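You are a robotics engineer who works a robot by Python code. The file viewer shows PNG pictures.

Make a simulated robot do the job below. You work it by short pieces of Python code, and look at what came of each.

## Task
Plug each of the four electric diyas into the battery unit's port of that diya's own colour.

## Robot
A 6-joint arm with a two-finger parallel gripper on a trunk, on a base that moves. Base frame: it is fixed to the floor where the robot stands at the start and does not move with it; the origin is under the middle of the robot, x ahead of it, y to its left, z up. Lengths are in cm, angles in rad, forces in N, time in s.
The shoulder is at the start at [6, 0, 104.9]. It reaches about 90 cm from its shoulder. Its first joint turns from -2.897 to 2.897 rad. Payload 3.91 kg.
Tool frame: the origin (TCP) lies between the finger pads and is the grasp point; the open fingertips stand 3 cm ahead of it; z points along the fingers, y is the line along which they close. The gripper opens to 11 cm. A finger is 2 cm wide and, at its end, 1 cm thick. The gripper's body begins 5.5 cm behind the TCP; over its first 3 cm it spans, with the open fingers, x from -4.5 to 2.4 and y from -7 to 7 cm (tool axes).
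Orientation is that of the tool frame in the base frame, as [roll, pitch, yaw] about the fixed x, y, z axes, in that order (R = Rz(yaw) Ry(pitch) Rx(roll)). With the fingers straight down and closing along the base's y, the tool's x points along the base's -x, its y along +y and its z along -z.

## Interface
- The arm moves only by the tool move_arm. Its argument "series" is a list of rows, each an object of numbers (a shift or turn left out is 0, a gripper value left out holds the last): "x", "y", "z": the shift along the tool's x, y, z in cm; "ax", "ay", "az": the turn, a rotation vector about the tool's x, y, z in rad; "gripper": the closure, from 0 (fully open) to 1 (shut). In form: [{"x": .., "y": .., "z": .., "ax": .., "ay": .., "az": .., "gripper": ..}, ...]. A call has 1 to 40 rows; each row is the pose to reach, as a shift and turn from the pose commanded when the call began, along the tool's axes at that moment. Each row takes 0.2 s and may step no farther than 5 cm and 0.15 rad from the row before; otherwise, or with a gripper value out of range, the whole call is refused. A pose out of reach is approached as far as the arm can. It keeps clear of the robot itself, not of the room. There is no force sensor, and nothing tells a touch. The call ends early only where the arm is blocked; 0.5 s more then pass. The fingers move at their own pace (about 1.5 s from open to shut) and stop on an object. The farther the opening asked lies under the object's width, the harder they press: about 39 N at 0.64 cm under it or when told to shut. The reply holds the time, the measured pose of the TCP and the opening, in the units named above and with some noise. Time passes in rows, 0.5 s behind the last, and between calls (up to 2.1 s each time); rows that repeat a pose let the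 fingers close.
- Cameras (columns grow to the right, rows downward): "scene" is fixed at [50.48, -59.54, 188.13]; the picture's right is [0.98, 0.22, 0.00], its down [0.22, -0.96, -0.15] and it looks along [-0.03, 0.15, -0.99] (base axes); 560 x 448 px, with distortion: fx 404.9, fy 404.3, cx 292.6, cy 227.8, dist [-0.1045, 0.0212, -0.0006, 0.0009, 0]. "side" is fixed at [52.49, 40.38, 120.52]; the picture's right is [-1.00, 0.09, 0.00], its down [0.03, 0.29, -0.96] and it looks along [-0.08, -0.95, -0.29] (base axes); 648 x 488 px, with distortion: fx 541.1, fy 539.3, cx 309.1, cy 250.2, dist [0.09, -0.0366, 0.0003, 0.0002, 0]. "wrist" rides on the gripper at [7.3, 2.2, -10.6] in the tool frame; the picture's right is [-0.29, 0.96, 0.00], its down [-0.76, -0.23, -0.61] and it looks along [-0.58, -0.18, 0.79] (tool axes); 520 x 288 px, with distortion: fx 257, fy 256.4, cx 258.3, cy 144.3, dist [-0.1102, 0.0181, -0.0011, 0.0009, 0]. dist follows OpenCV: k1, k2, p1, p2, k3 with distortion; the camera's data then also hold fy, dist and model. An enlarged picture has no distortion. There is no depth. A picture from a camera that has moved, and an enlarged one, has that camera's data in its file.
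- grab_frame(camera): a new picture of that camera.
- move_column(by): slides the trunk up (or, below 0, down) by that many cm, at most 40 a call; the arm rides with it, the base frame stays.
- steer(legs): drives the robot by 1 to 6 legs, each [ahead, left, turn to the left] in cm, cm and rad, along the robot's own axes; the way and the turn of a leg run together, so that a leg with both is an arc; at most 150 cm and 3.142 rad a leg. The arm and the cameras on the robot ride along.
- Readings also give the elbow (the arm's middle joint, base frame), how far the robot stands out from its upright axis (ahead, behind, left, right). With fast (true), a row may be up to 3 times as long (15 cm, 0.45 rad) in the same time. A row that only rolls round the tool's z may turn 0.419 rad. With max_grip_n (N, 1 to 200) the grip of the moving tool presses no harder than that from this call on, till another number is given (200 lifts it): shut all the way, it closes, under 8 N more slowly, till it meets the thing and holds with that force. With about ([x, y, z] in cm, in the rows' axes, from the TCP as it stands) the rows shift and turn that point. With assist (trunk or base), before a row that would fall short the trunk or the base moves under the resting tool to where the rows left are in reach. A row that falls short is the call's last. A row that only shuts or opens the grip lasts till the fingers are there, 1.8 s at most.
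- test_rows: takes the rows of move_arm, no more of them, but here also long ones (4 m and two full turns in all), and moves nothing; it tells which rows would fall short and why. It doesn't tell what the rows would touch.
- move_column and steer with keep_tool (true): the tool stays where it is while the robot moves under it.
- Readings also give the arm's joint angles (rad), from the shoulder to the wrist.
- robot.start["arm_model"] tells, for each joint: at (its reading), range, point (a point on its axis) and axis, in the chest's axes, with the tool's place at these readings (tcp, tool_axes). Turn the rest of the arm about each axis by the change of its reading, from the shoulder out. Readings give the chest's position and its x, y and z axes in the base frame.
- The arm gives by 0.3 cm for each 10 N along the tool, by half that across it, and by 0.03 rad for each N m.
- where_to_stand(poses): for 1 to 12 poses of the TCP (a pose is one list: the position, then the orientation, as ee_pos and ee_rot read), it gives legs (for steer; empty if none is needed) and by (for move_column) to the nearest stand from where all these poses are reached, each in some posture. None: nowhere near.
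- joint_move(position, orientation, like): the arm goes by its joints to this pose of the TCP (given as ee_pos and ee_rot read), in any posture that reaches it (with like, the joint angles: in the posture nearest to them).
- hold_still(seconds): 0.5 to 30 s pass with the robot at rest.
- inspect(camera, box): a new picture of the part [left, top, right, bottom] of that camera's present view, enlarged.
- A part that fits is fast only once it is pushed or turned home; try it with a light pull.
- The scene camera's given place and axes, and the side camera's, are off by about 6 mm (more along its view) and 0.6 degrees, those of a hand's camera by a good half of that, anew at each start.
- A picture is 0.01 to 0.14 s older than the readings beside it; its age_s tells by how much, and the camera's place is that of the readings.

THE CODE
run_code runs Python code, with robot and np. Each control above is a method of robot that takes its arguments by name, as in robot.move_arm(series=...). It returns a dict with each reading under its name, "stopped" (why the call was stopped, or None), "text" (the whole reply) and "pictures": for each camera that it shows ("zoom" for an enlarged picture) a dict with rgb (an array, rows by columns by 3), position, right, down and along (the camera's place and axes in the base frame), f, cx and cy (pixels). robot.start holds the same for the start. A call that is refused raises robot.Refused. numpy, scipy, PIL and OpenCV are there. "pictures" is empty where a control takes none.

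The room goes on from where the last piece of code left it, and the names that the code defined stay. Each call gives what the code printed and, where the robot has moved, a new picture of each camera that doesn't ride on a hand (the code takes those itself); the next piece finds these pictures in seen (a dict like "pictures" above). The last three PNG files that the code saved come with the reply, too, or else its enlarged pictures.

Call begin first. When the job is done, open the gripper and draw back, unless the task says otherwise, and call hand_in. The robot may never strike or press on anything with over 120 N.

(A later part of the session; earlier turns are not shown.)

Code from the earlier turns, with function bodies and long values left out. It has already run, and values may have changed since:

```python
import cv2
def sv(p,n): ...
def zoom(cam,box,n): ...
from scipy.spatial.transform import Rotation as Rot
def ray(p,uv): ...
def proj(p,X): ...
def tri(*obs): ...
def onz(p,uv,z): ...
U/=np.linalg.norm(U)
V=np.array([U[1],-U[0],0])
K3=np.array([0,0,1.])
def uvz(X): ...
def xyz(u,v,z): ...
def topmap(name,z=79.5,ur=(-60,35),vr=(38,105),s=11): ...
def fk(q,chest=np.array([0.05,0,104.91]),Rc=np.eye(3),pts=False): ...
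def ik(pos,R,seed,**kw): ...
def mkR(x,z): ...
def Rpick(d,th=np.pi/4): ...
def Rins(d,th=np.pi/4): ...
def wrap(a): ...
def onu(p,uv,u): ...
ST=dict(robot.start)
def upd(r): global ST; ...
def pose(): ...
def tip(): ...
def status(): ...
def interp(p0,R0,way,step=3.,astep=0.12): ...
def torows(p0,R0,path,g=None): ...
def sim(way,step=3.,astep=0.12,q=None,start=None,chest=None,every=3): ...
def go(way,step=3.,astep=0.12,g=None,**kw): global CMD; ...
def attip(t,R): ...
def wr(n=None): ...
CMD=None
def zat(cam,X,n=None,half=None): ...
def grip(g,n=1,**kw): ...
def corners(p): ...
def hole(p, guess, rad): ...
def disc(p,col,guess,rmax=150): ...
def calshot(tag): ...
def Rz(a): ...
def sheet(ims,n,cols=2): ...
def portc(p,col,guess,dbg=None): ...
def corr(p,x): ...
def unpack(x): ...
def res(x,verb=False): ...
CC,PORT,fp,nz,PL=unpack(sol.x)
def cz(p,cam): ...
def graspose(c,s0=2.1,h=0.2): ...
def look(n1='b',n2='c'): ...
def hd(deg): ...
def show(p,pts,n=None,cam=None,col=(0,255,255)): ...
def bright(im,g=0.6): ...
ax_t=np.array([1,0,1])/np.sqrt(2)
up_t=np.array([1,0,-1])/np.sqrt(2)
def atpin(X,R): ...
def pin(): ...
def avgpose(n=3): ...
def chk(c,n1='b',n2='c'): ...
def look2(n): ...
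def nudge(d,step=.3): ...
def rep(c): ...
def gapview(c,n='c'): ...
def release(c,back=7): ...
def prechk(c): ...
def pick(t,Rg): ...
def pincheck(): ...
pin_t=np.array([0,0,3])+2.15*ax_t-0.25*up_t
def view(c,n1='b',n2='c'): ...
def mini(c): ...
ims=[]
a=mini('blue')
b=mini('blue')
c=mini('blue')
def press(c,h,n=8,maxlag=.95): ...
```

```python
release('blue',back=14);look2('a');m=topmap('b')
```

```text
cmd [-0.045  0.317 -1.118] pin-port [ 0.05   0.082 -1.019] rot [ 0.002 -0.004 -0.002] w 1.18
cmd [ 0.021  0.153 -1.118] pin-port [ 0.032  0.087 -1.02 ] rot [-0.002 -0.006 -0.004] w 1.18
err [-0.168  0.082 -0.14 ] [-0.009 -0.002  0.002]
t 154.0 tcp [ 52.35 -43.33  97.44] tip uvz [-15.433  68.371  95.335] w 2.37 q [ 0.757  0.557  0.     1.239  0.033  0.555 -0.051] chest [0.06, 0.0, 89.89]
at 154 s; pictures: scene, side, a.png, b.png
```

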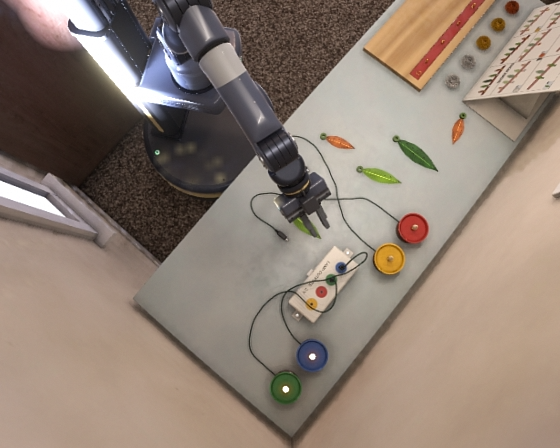

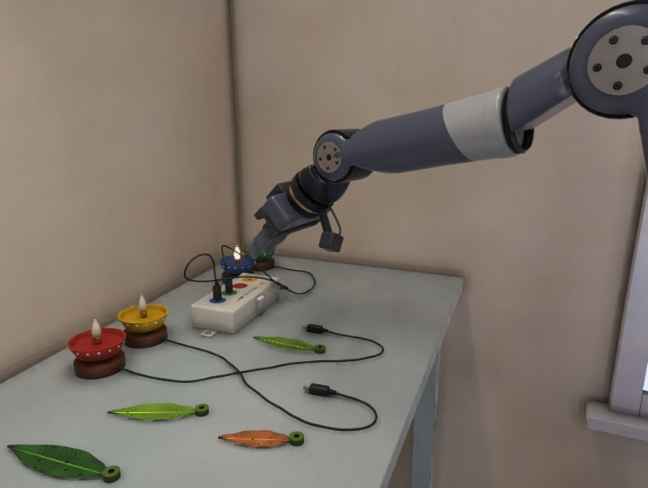

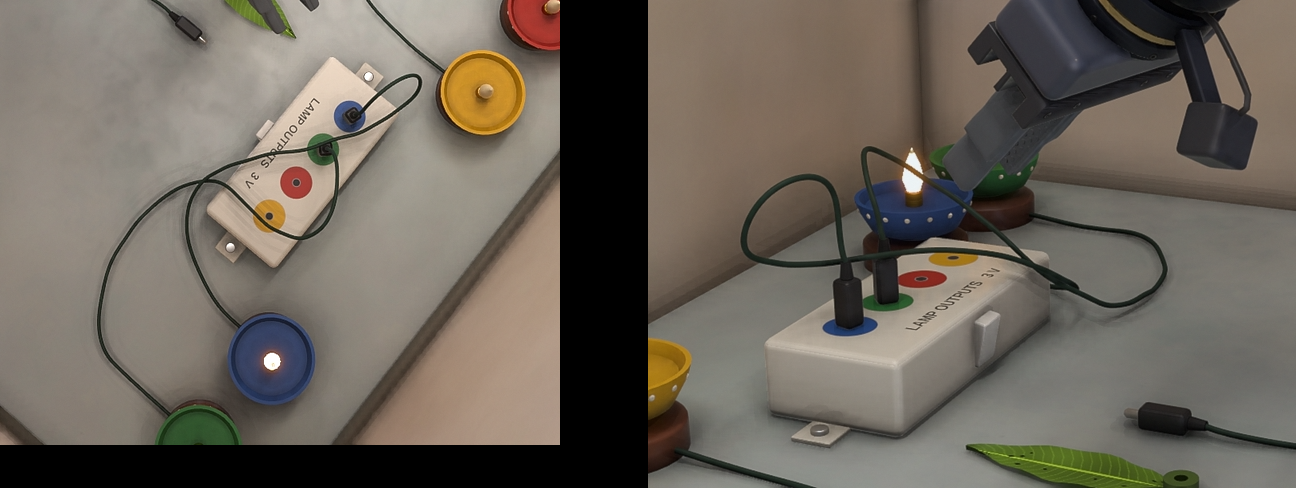

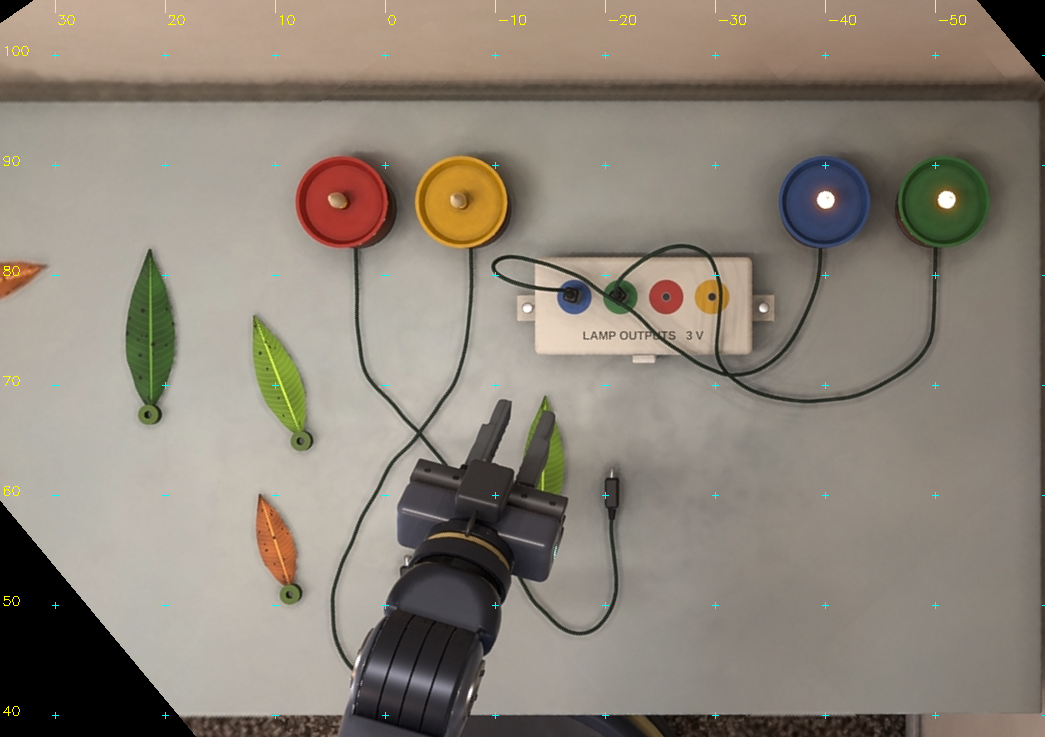

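```python
r=upd(robot.move_column(by=15));CMD=None;status()
t,Rg=graspose('red')
ch=np.array(ST['chest position']);Rc=np.array(ST['chest axes']).T
P1=attip(t+K3*22-V*4,Rg)
q1,e=ik(*P1,[1.0,0.7,0,1.5,-2,-.45,-1.5],chest=ch,Rc=Rc);print(q1,e)
qa=np.array(ST['joint angles'])
for s in np.linspace(0,1,6):
    p,R=fk(qa+(q1-qa)*s,ch,Rc);print(uvz(p+3*R[:,2]),uvz(p+R@[7.3,2.2,-10.6]))
Ri=Rins(hd(10))
sim([attip(t+K3*4,Rg),attip(t,Rg),attip(xyz(-18,56,98),Rg),attip(xyz(-18,58,99),Rg@Rz(np.pi/2)),attip(xyz(-24,64,96),Ri),atpin(PORT['red']+K3*5,Ri),atpin(PORT['red']-K3*2,Ri)],q=q1,start=P1,every=5)
```

```text
t 156.4 tcp [ 52.29 -43.3  112.36] tip uvz [-15.432  68.3   110.251] w 2.37 q [ 0.757  0.559  0.     1.236  0.033  0.559 -0.051] chest [0.05, -0.04, 104.9]
[ 1.069  0.48   0.     1.604 -2.261 -0.543 -1.251] 1.8920066196869087e-14
[-15.338  68.384 110.365] [ -9.423  54.65  114.779]
[-23.149  67.293 112.377] [-18.905  52.416 114.312]
[-26.292  66.75  114.406] [-25.703  51.401 117.08 ]
[-25.595  65.939 113.788] [-28.225  51.986 120.23 ]
[-23.051  63.133 109.548] [-26.741  53.016 120.823]
[-20.85   56.714 102.866] [-23.05   52.259 117.645]
0 [ 1.061  0.533  0.     1.615 -2.173 -0.499 -1.348] wrist [-20.852  40.668 116.912] 
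5 [ 1.026  0.84   0.     1.588 -1.592 -0.382 -1.961] wrist [-20.854  43.522 104.051] 
10 [ 1.019  0.839  0.     1.637 -1.469 -0.38  -2.088] wrist [-19.904  42.521 103.191] 
15 [ 1.018  0.521  0.     1.722 -2.018 -0.421 -1.381] wrist [-18.002  39.526 114.688] 
20 [ 1.008  0.527  0.     1.698 -2.056 -0.423 -0.772] wrist [-18.001  40.243 115.048] 
25 [ 1.     0.533  0.     1.674 -2.094 -0.425 -0.164] wrist [-18.002  40.96  115.408] 
30 [ 1.008  0.577  0.     1.604 -2.16  -0.463  0.459] wrist [-19.315  42.509 115.347] 
35 [ 1.043  0.68   0.     1.464 -2.207 -0.559  1.045] wrist [-22.773  45.072 114.368] 
40 [ 1.077  0.785  0.     1.325 -2.194 -0.647  1.582] wrist [-26.233  47.252 112.953] 
45 [ 1.001  1.109  0.     0.821 -2.37  -0.718  1.969] wrist [-28.435  58.592 109.166] 
49 [ 0.985  1.312  0.     0.658 -2.344 -0.68   1.942] wrist [-28.821  61.328 101.301] 
max joint step 0.16243956664270298
at 156 s; pictures: scene, side
```

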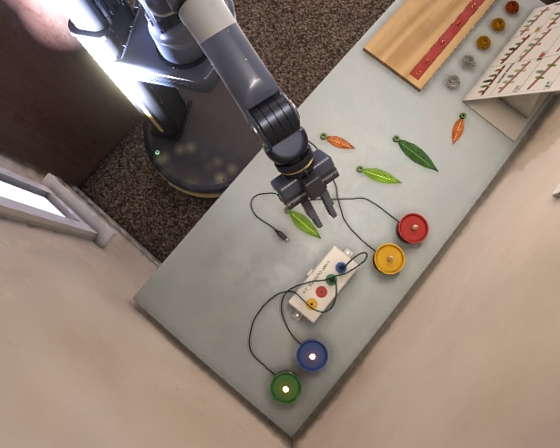

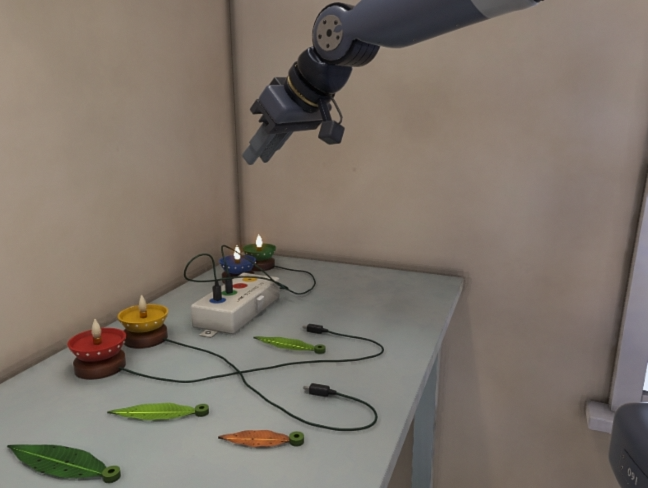

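```python
r=upd(robot.joint_move(position=[float(x) for x in P1[0]],orientation=[float(x) for x in Rot.from_matrix(P1[1]).as_euler('xyz')],like=[float(x) for x in q1]));status()
CMD=P1 if not r['stopped'] else None
if np.abs(np.array(ST['joint angles'])-q1).max()<.2:
    go([attip(t+K3*4,Rg)],step=2.5,g=.76);status();pp=prechk('red')
```

```text
t 159.9 tcp [ 39.15 -43.45 104.87] tip uvz [-20.968  56.722 102.75 ] w 2.37 q [ 1.066  0.478  0.     1.604 -2.264 -0.543 -1.253] chest [0.01, -0.05, 104.91]
err [-0.289  0.033 -0.027] [-0.002  0.     0.003]
t 162.1 tcp [ 42.66 -45.43  86.96] tip uvz [-21.137  60.748  84.84 ] w 2.7 q [ 1.021  0.909  0.     1.559 -1.489 -0.38  -2.072] chest [0.03, -0.07, 104.91]
[[246.059  59.164]
 [283.402 226.735]] [[268.076 284.006]
 [416.947 308.787]] [[322.592 251.589]
 [242.798 185.704]]
at 162 s; pictures: scene, side, a.png, b.png, c.png
```

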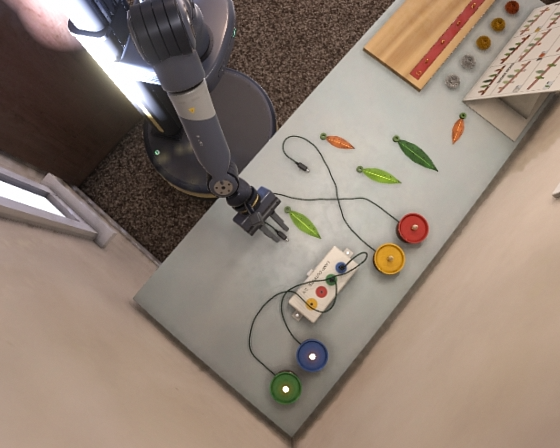

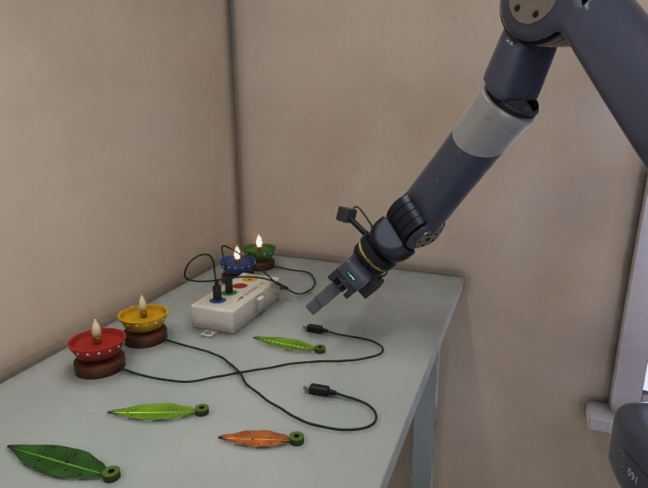

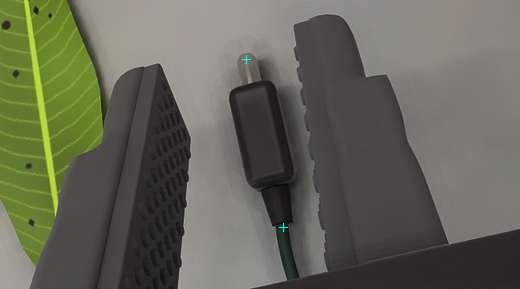

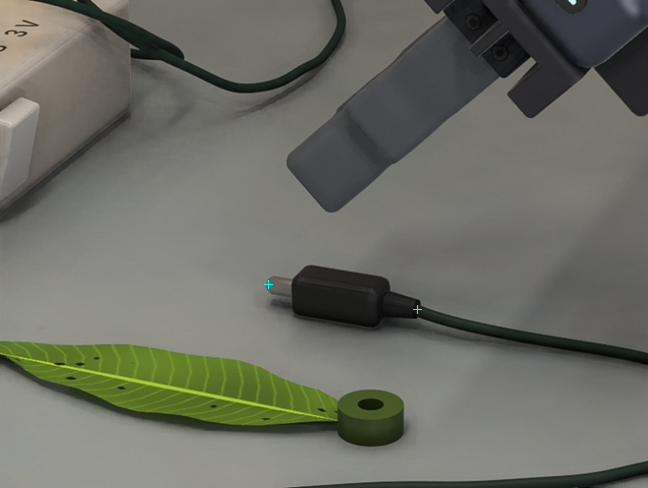

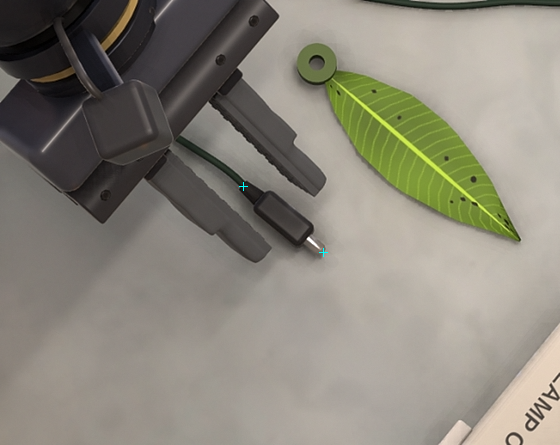

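```python
pick(t,Rg)
go([attip(xyz(-19.5,58.5,88),Rg),attip(xyz(-16,56,96),Rg)],step=1.2);status()
pb=zat('wrist',tip(),'a',half=90);look('c')
```

```text
err [-0.155 -0.035  0.033] [-0.002  0.     0.003]
err [-0.102 -0.085  0.023] [-0.002  0.     0.003]
e [ 0.091  0.088 -0.069]
t 165.9 tcp [ 42.68 -45.26  82.99] tip uvz [-20.976  60.68   80.861] w 1.17 q [ 1.018  1.     0.     1.546 -1.297 -0.393 -2.276] chest [0.04, -0.07, 104.91]
err [-0.017 -0.072  0.013] [-0.     0.004  0.003]
err [-0.282 -0.284 -0.061] [-0.     0.004  0.003]
t 169.9 tcp [ 40.38 -38.82  98.06] tip uvz [-16.28   55.709  95.931] w 1.18 q [ 0.979  0.539  0.     1.775 -1.859 -0.367 -1.642] chest [0.01, -0.02, 104.91]
at 170 s; pictures: scene, side, a.png, c.png
```

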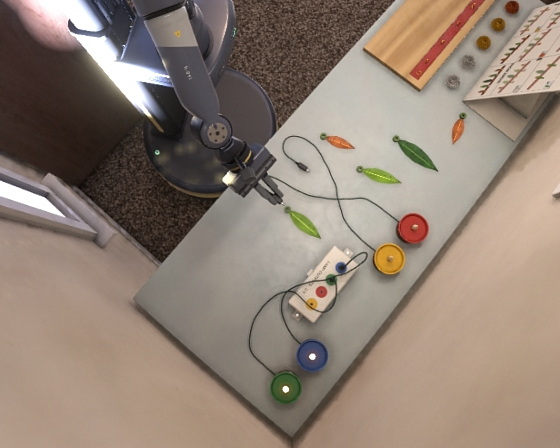

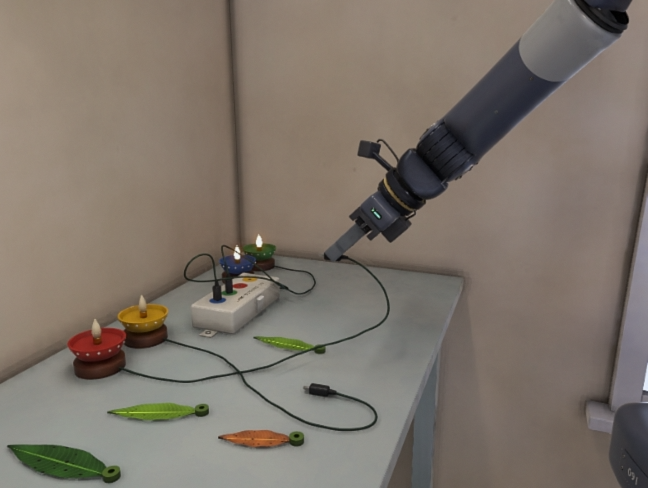

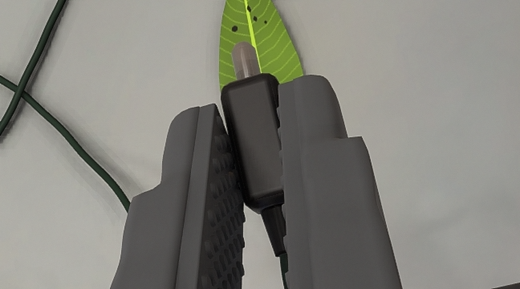

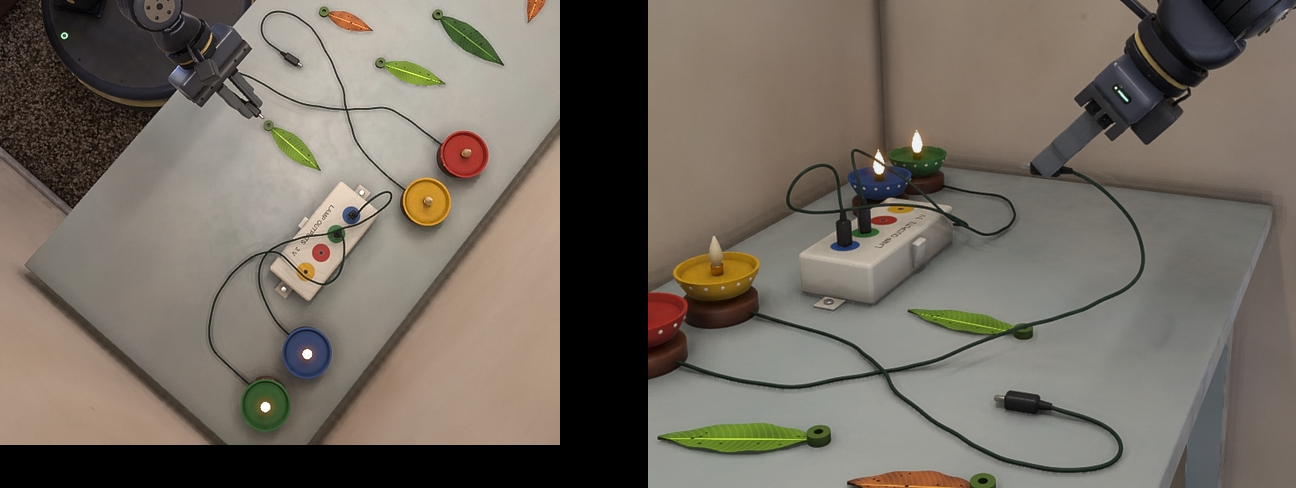

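```python
Ri=Rins(hd(10))
way=[attip(xyz(-16,60,97),Rg@Rz(np.pi/2)),attip(xyz(-22,65,94),Ri)]
sim(way,every=8)
go(way,step=1.5,astep=0.1);status();look('a');pincheck()
```

```text
0 [ 0.98   0.545  0.     1.768 -1.871 -0.37  -1.518] wrist [-16.282  39.45  112.676] 
8 [ 0.948  0.574  0.     1.693 -1.978 -0.363 -0.48 ] wrist [-16.12   41.872 113.257] 
16 [ 0.955  0.646  0.     1.57  -2.122 -0.418  0.56 ] wrist [-17.991  44.819 113.185] 
24 [ 1.024  0.796  0.     1.368 -2.151 -0.572  1.448] wrist [-23.556  47.999 111.269] 
26 [ 1.039  0.834  0.     1.319 -2.137 -0.603  1.652] wrist [-24.897  48.643 110.623] 
max joint step 0.1346291750046999
err [0.026 0.074 0.119] [-0.001  0.001 -0.   ]
t 177.0 tcp [ 46.   -48.48  96.24] tip uvz [-21.977  65.074  94.118] w 1.19 q [ 1.038  0.829  0.     1.319 -2.143 -0.602  1.658] chest [0.04, -0.08, 104.91]
[[254.963  82.295]
 [269.416 145.638]
 [325.268 390.421]] [[343.219 326.396]
 [342.78  293.137]
 [341.132 168.284]]
at 177 s; pictures: scene, side, a.png, b.png, c.png
```

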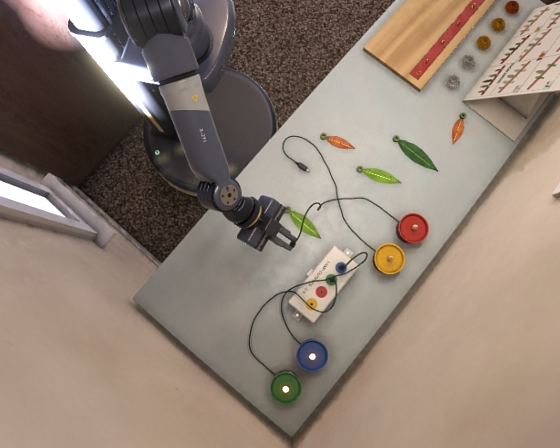

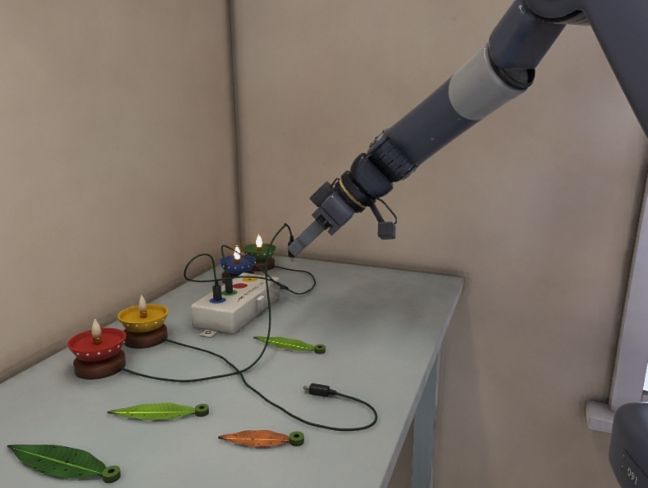

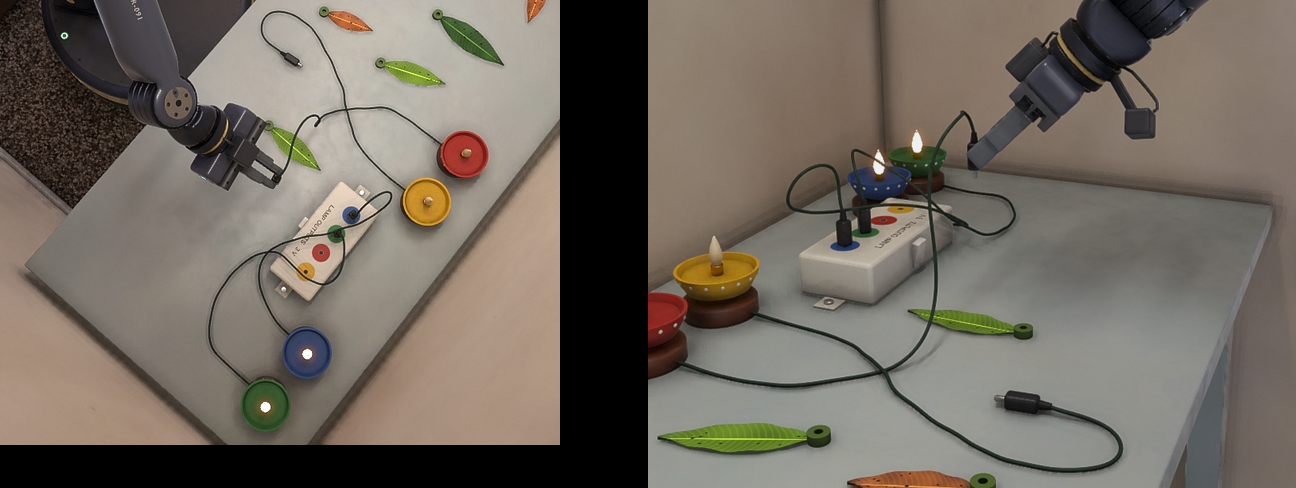

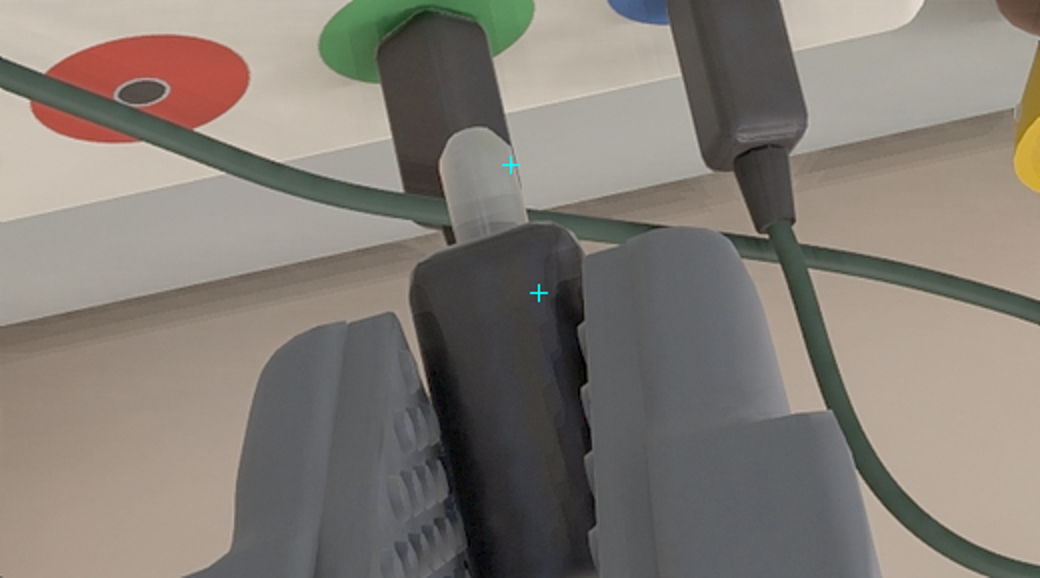

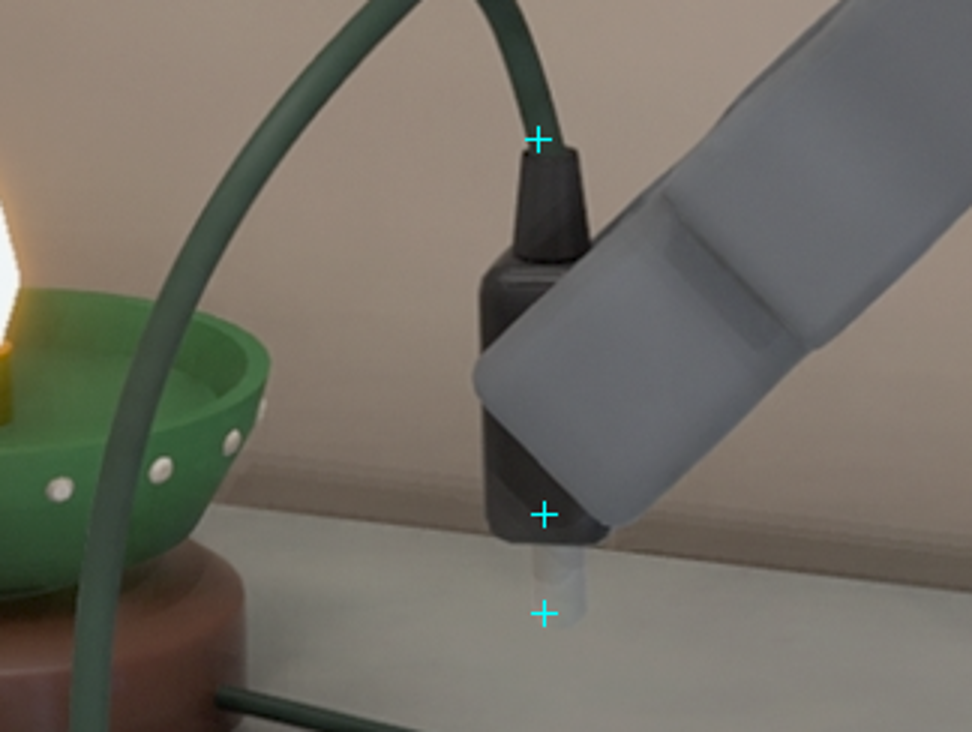

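```python
pin_t=np.array([0,0,3])+2.25*ax_t-0.17*up_t
Ri=Rins(hd(0))
way=[atpin(PORT['red']+K3*6-V*5,Ri),atpin(PORT['red']+K3*5+V*.5,Ri),atpin(PORT['red']+K3*2+V*.3,Ri)]
sim(way,every=8)
go(way,step=1.,astep=.06);status();look2('a');wr('b');p=zat('side',pin(),'c')
```

```text
0 [ 1.019  0.887  0.     1.225 -2.201 -0.57   1.779] wrist [-25.2    51.148 110.298] 
6 [ 0.943  1.202  0.     0.753 -2.486 -0.557  2.217] wrist [-25.891  61.451 105.402] 
max joint step 0.15922623018612292
err [-0.027 -0.187 -0.048] [-0.002 -0.002 -0.005]
t 181.9 tcp [ 55.76 -57.45  90.85] tip uvz [-25.922  77.879  88.734] w 1.19 q [ 0.942  1.196  0.     0.766 -2.482 -0.546  2.213] chest [0.06, -0.09, 104.91]
at 182 s; pictures: scene, side, a.png, b.png, c.png
```

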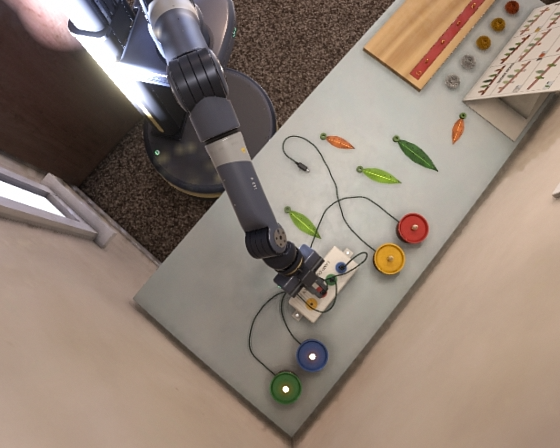

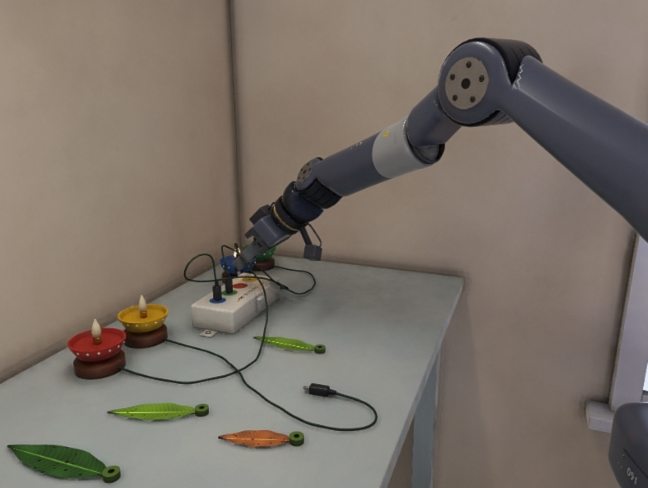

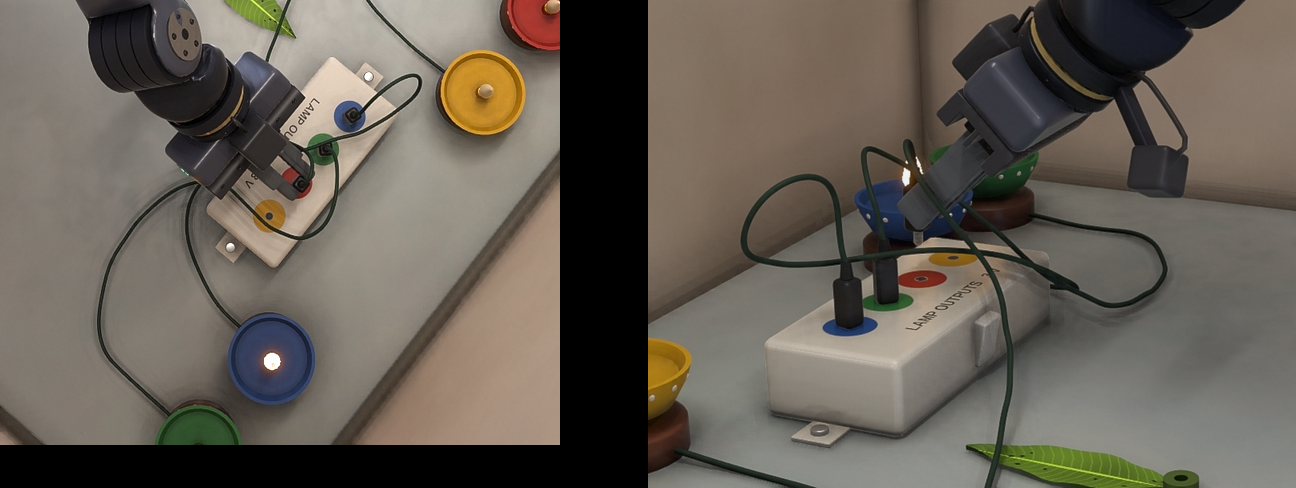

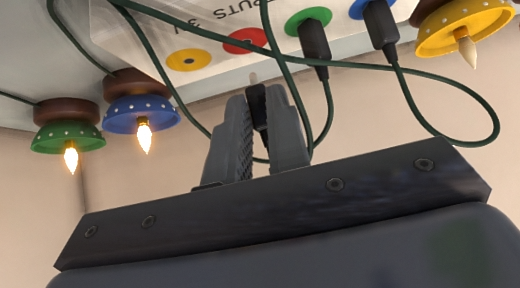

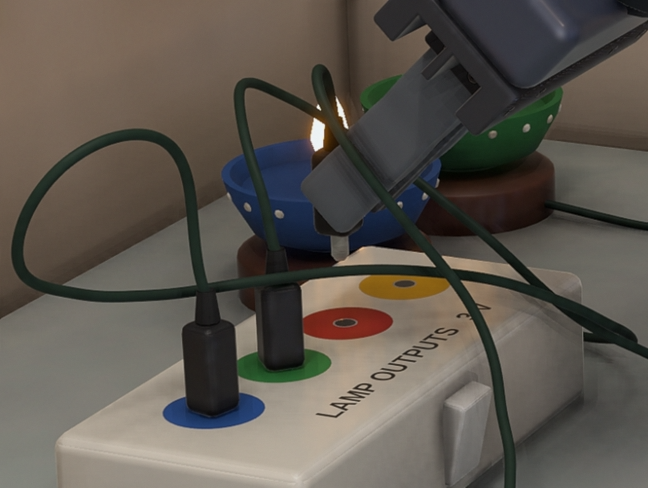

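```python
go([atpin(PORT['red']+K3*.5+V*.1,Ri)],step=.4);rep('red');pw,ps=view('red');look2('a')
```

```text
err [-0.077 -0.04  -0.108] [-0.002 -0.002 -0.005]
cmd [-0.   0.1  0.5] pin-port [-0.093  0.071  0.443] rot [-0.003 -0.001 -0.005] w 1.19
at 184 s; pictures: scene, side, b.png, c.png, a.png
```

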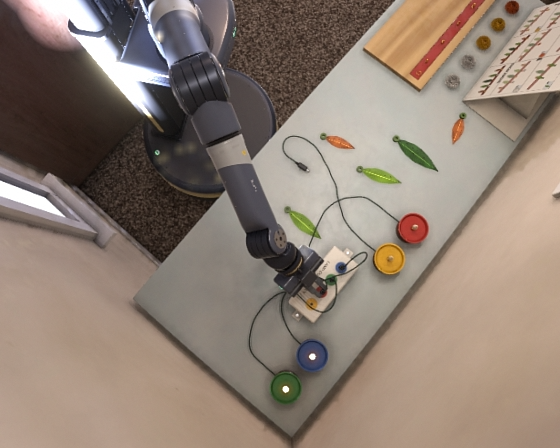

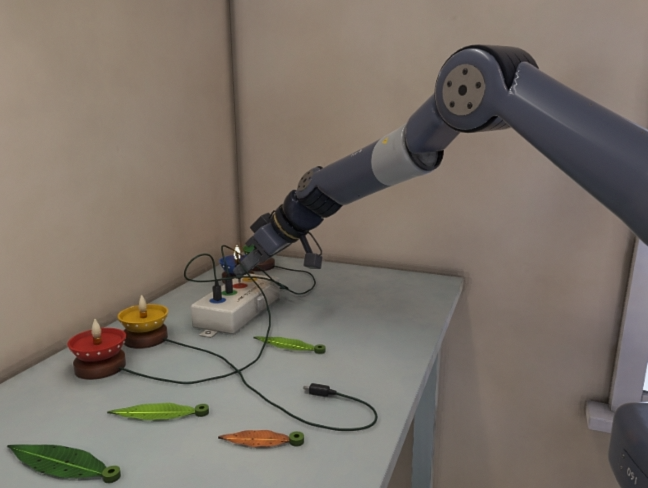

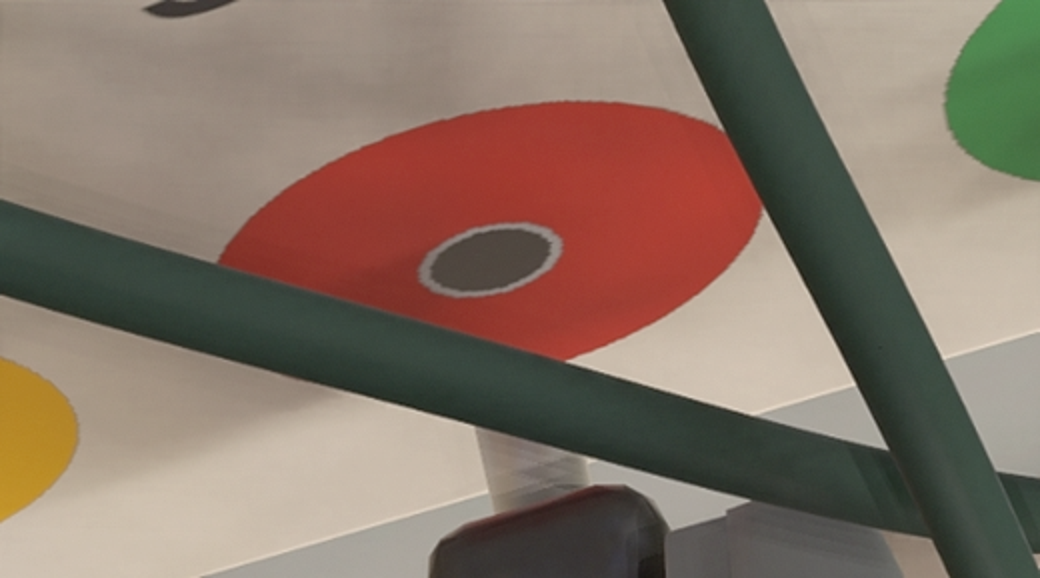

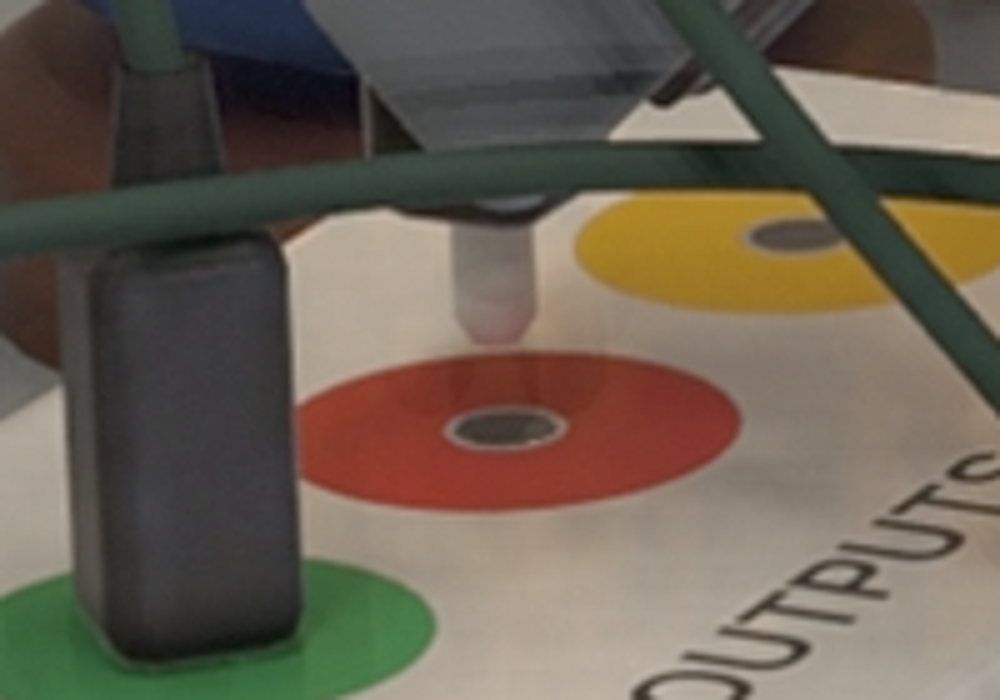

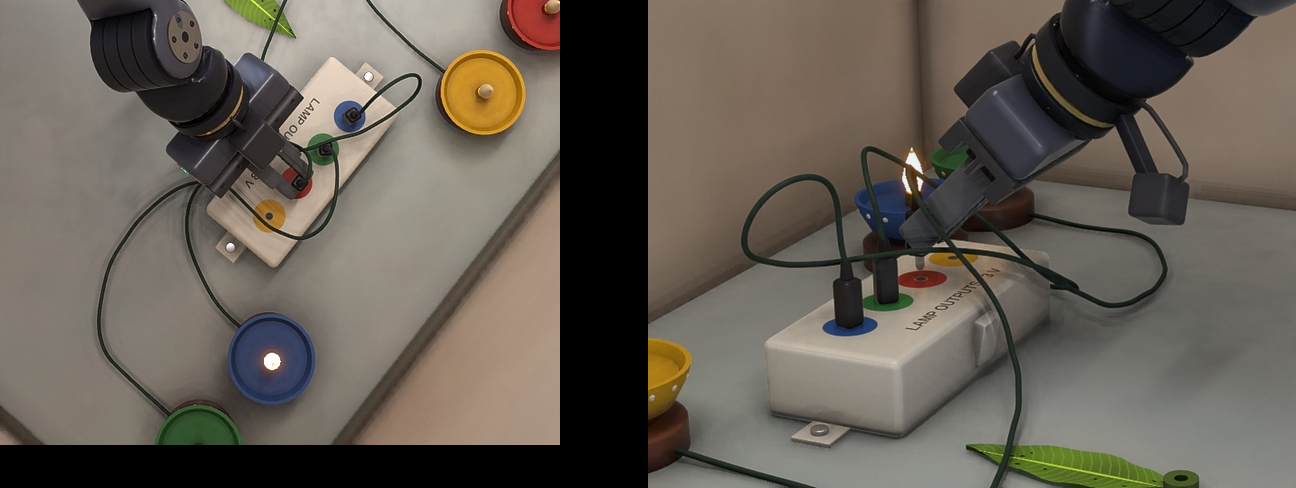

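```python
nudge(np.array([-.05,0,-.45]),.2);rep('red');a=mini('red')
nudge(-K3*.35,.2);rep('red');b=mini('red')
nudge(-K3*.3,.2);rep('red');c=mini('red');sheet([a,b,c],'a')
```

```text
cmd [-0.023  0.055  0.05 ] pin-port [-0.088  0.169  0.028] rot [-0.003 -0.001 -0.005] w 1.19
cmd [-0.023  0.055 -0.3  ] pin-port [-0.156  0.076 -0.255] rot [-0.002  0.002 -0.001] w 1.19
cmd [-0.023  0.055 -0.6  ] pin-port [-0.06   0.102 -0.278] rot [-0.005  0.002 -0.001] w 1.19
at 189 s; pictures: scene, side, a.png
```

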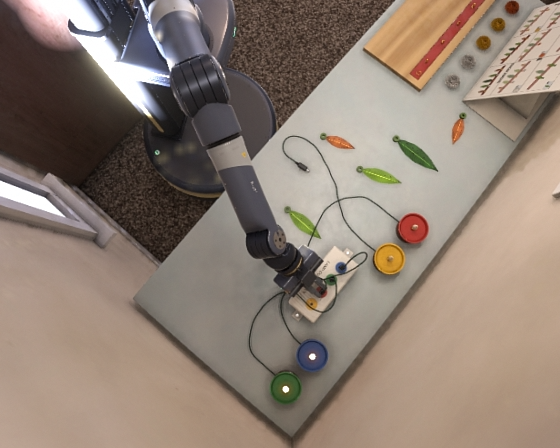

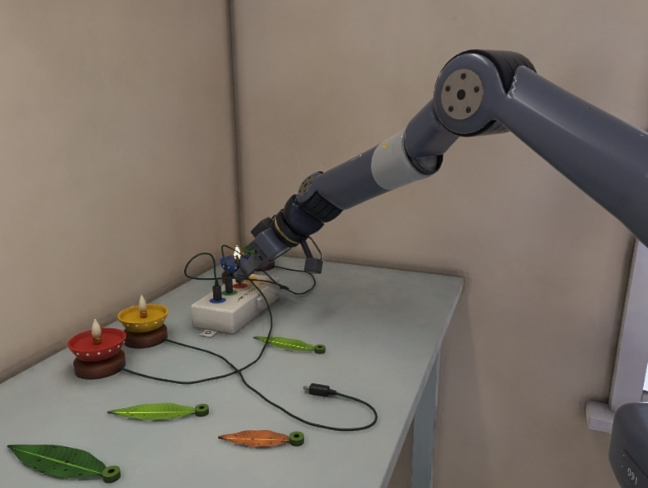

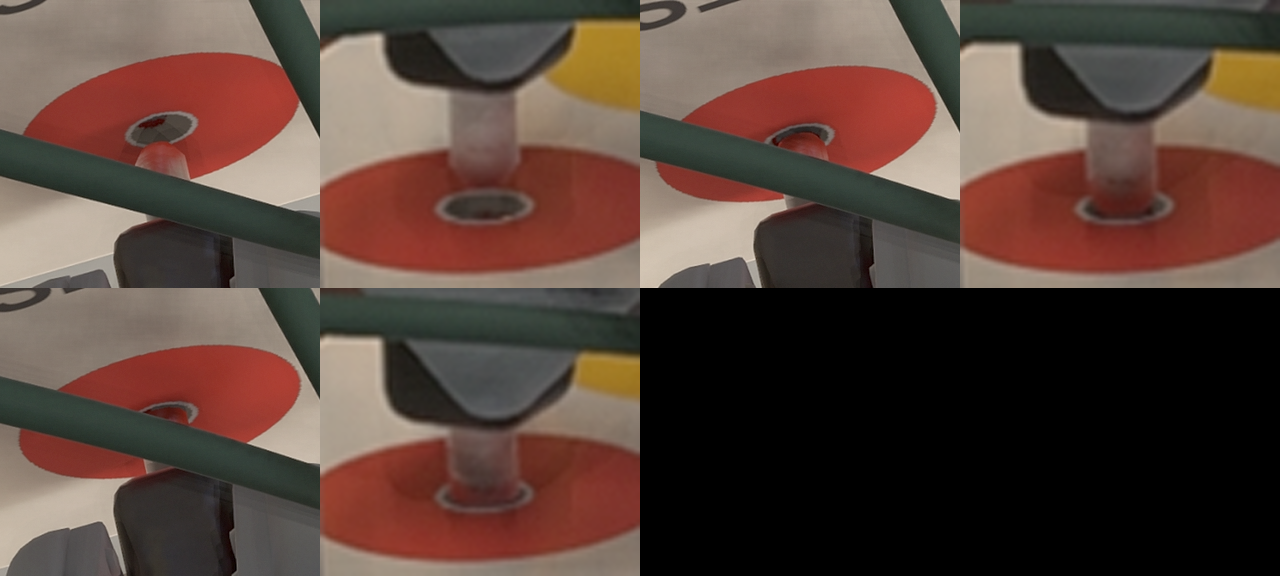

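```python
nudge(U*.03)
press('red',0);view('red');look2('a')
```

```text
cmd [ 0.007  0.09  -0.8  ] pin-port [ 0.045  0.101 -0.446] rot [-0.006 -0.003 -0.004] w 1.19
cmd [ 0.007  0.125 -1.   ] pin-port [-0.056  0.128 -0.549] rot [-0.009 -0.003 -0.006] w 1.19
cmd [ 0.007  0.16  -1.2  ] pin-port [-0.046  0.124 -0.578] rot [-0.005 -0.001 -0.004] w 1.19
cmd [ 0.007  0.195 -1.4  ] pin-port [ 0.096  0.087 -0.656] rot [-0.006  0.001 -0.001] w 1.19
cmd [ 0.007  0.23  -1.6  ] pin-port [ 0.016  0.092 -1.063] rot [-0.007 -0.001 -0.002] w 1.19
cmd [ 0.007  0.265 -1.8  ] pin-port [ 0.03   0.096 -1.059] rot [-0.011  0.    -0.001] w 1.19
cmd [ 0.007  0.3   -2.   ] pin-port [ 0.017  0.094 -1.067] rot [-0.009 -0.    -0.002] w 1.19
cmd [ 0.007  0.335 -2.2  ] pin-port [ 0.005  0.092 -1.061] rot [-0.008 -0.    -0.002] w 1.19
at 203 s; pictures: scene, side, b.png, c.png, a.png
```

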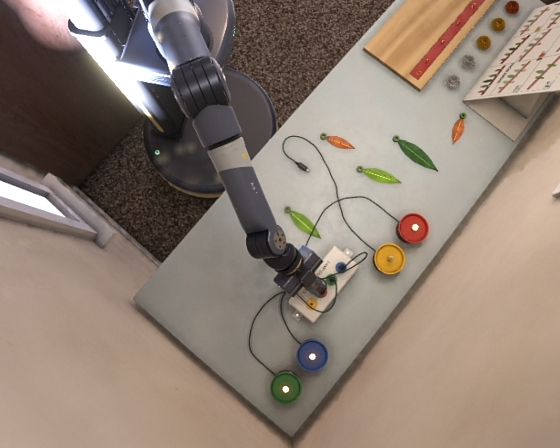

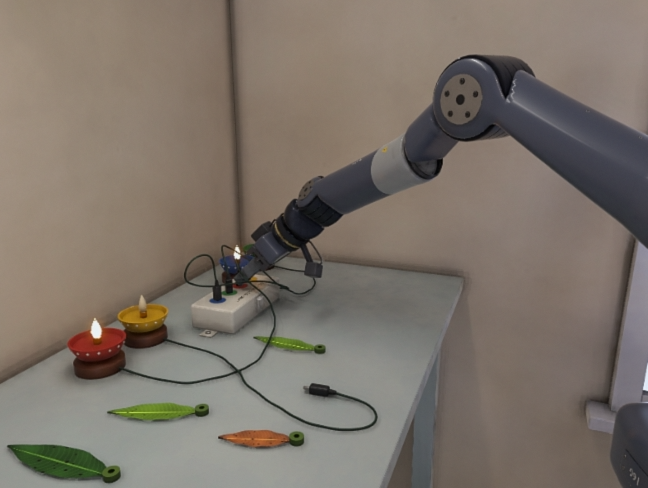

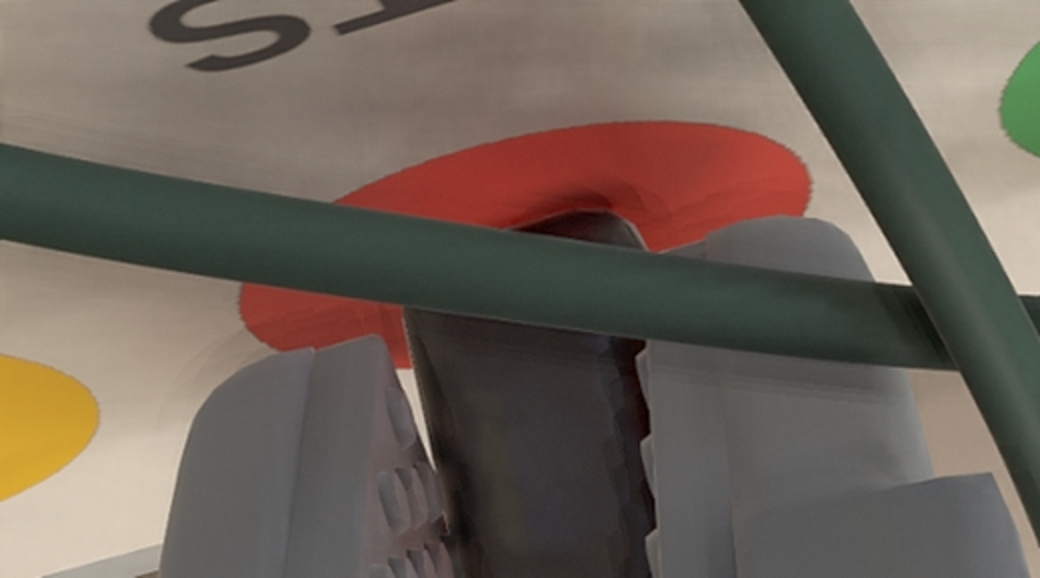

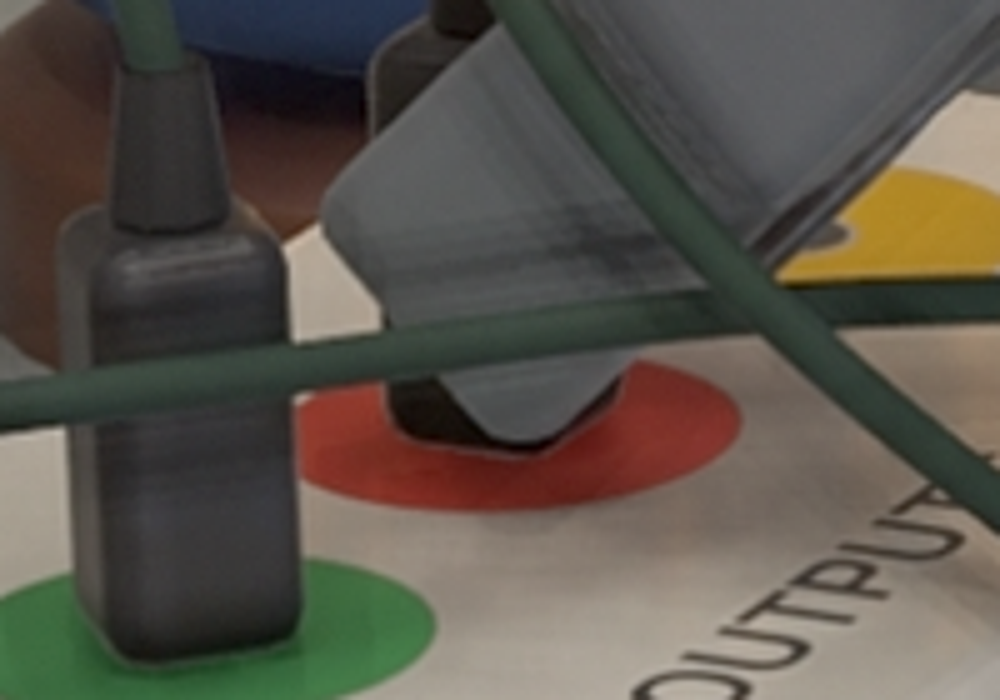

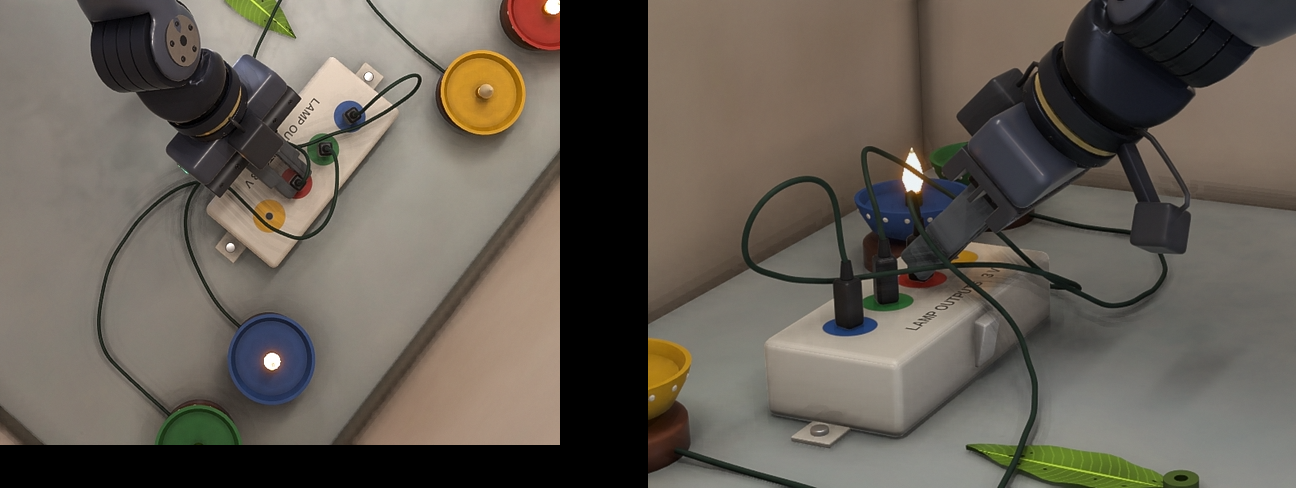

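```python
release('red',back=15);look2('a');m=topmap('b');wr('c')
```

```text
cmd [ 0.007  0.335 -1.161] pin-port [-0.004  0.089 -1.058] rot [ 0.004  0.    -0.004] w 1.19
cmd [-0.001  0.163 -1.161] pin-port [ 0.01   0.088 -1.057] rot [-0.001 -0.001 -0.005] w 1.19
err [ 0.009 -0.11   0.076] [ 0.     0.001 -0.004]
t 210.3 tcp [ 46.27 -52.58  98.42] tip uvz [-25.884  67.204  96.296] w 2.39 q [ 1.031  0.843  0.     1.211 -2.318 -0.534  1.977] chest [0.11, -0.14, 104.78]
at 210 s; pictures: scene, side, a.png, b.png, c.png
```

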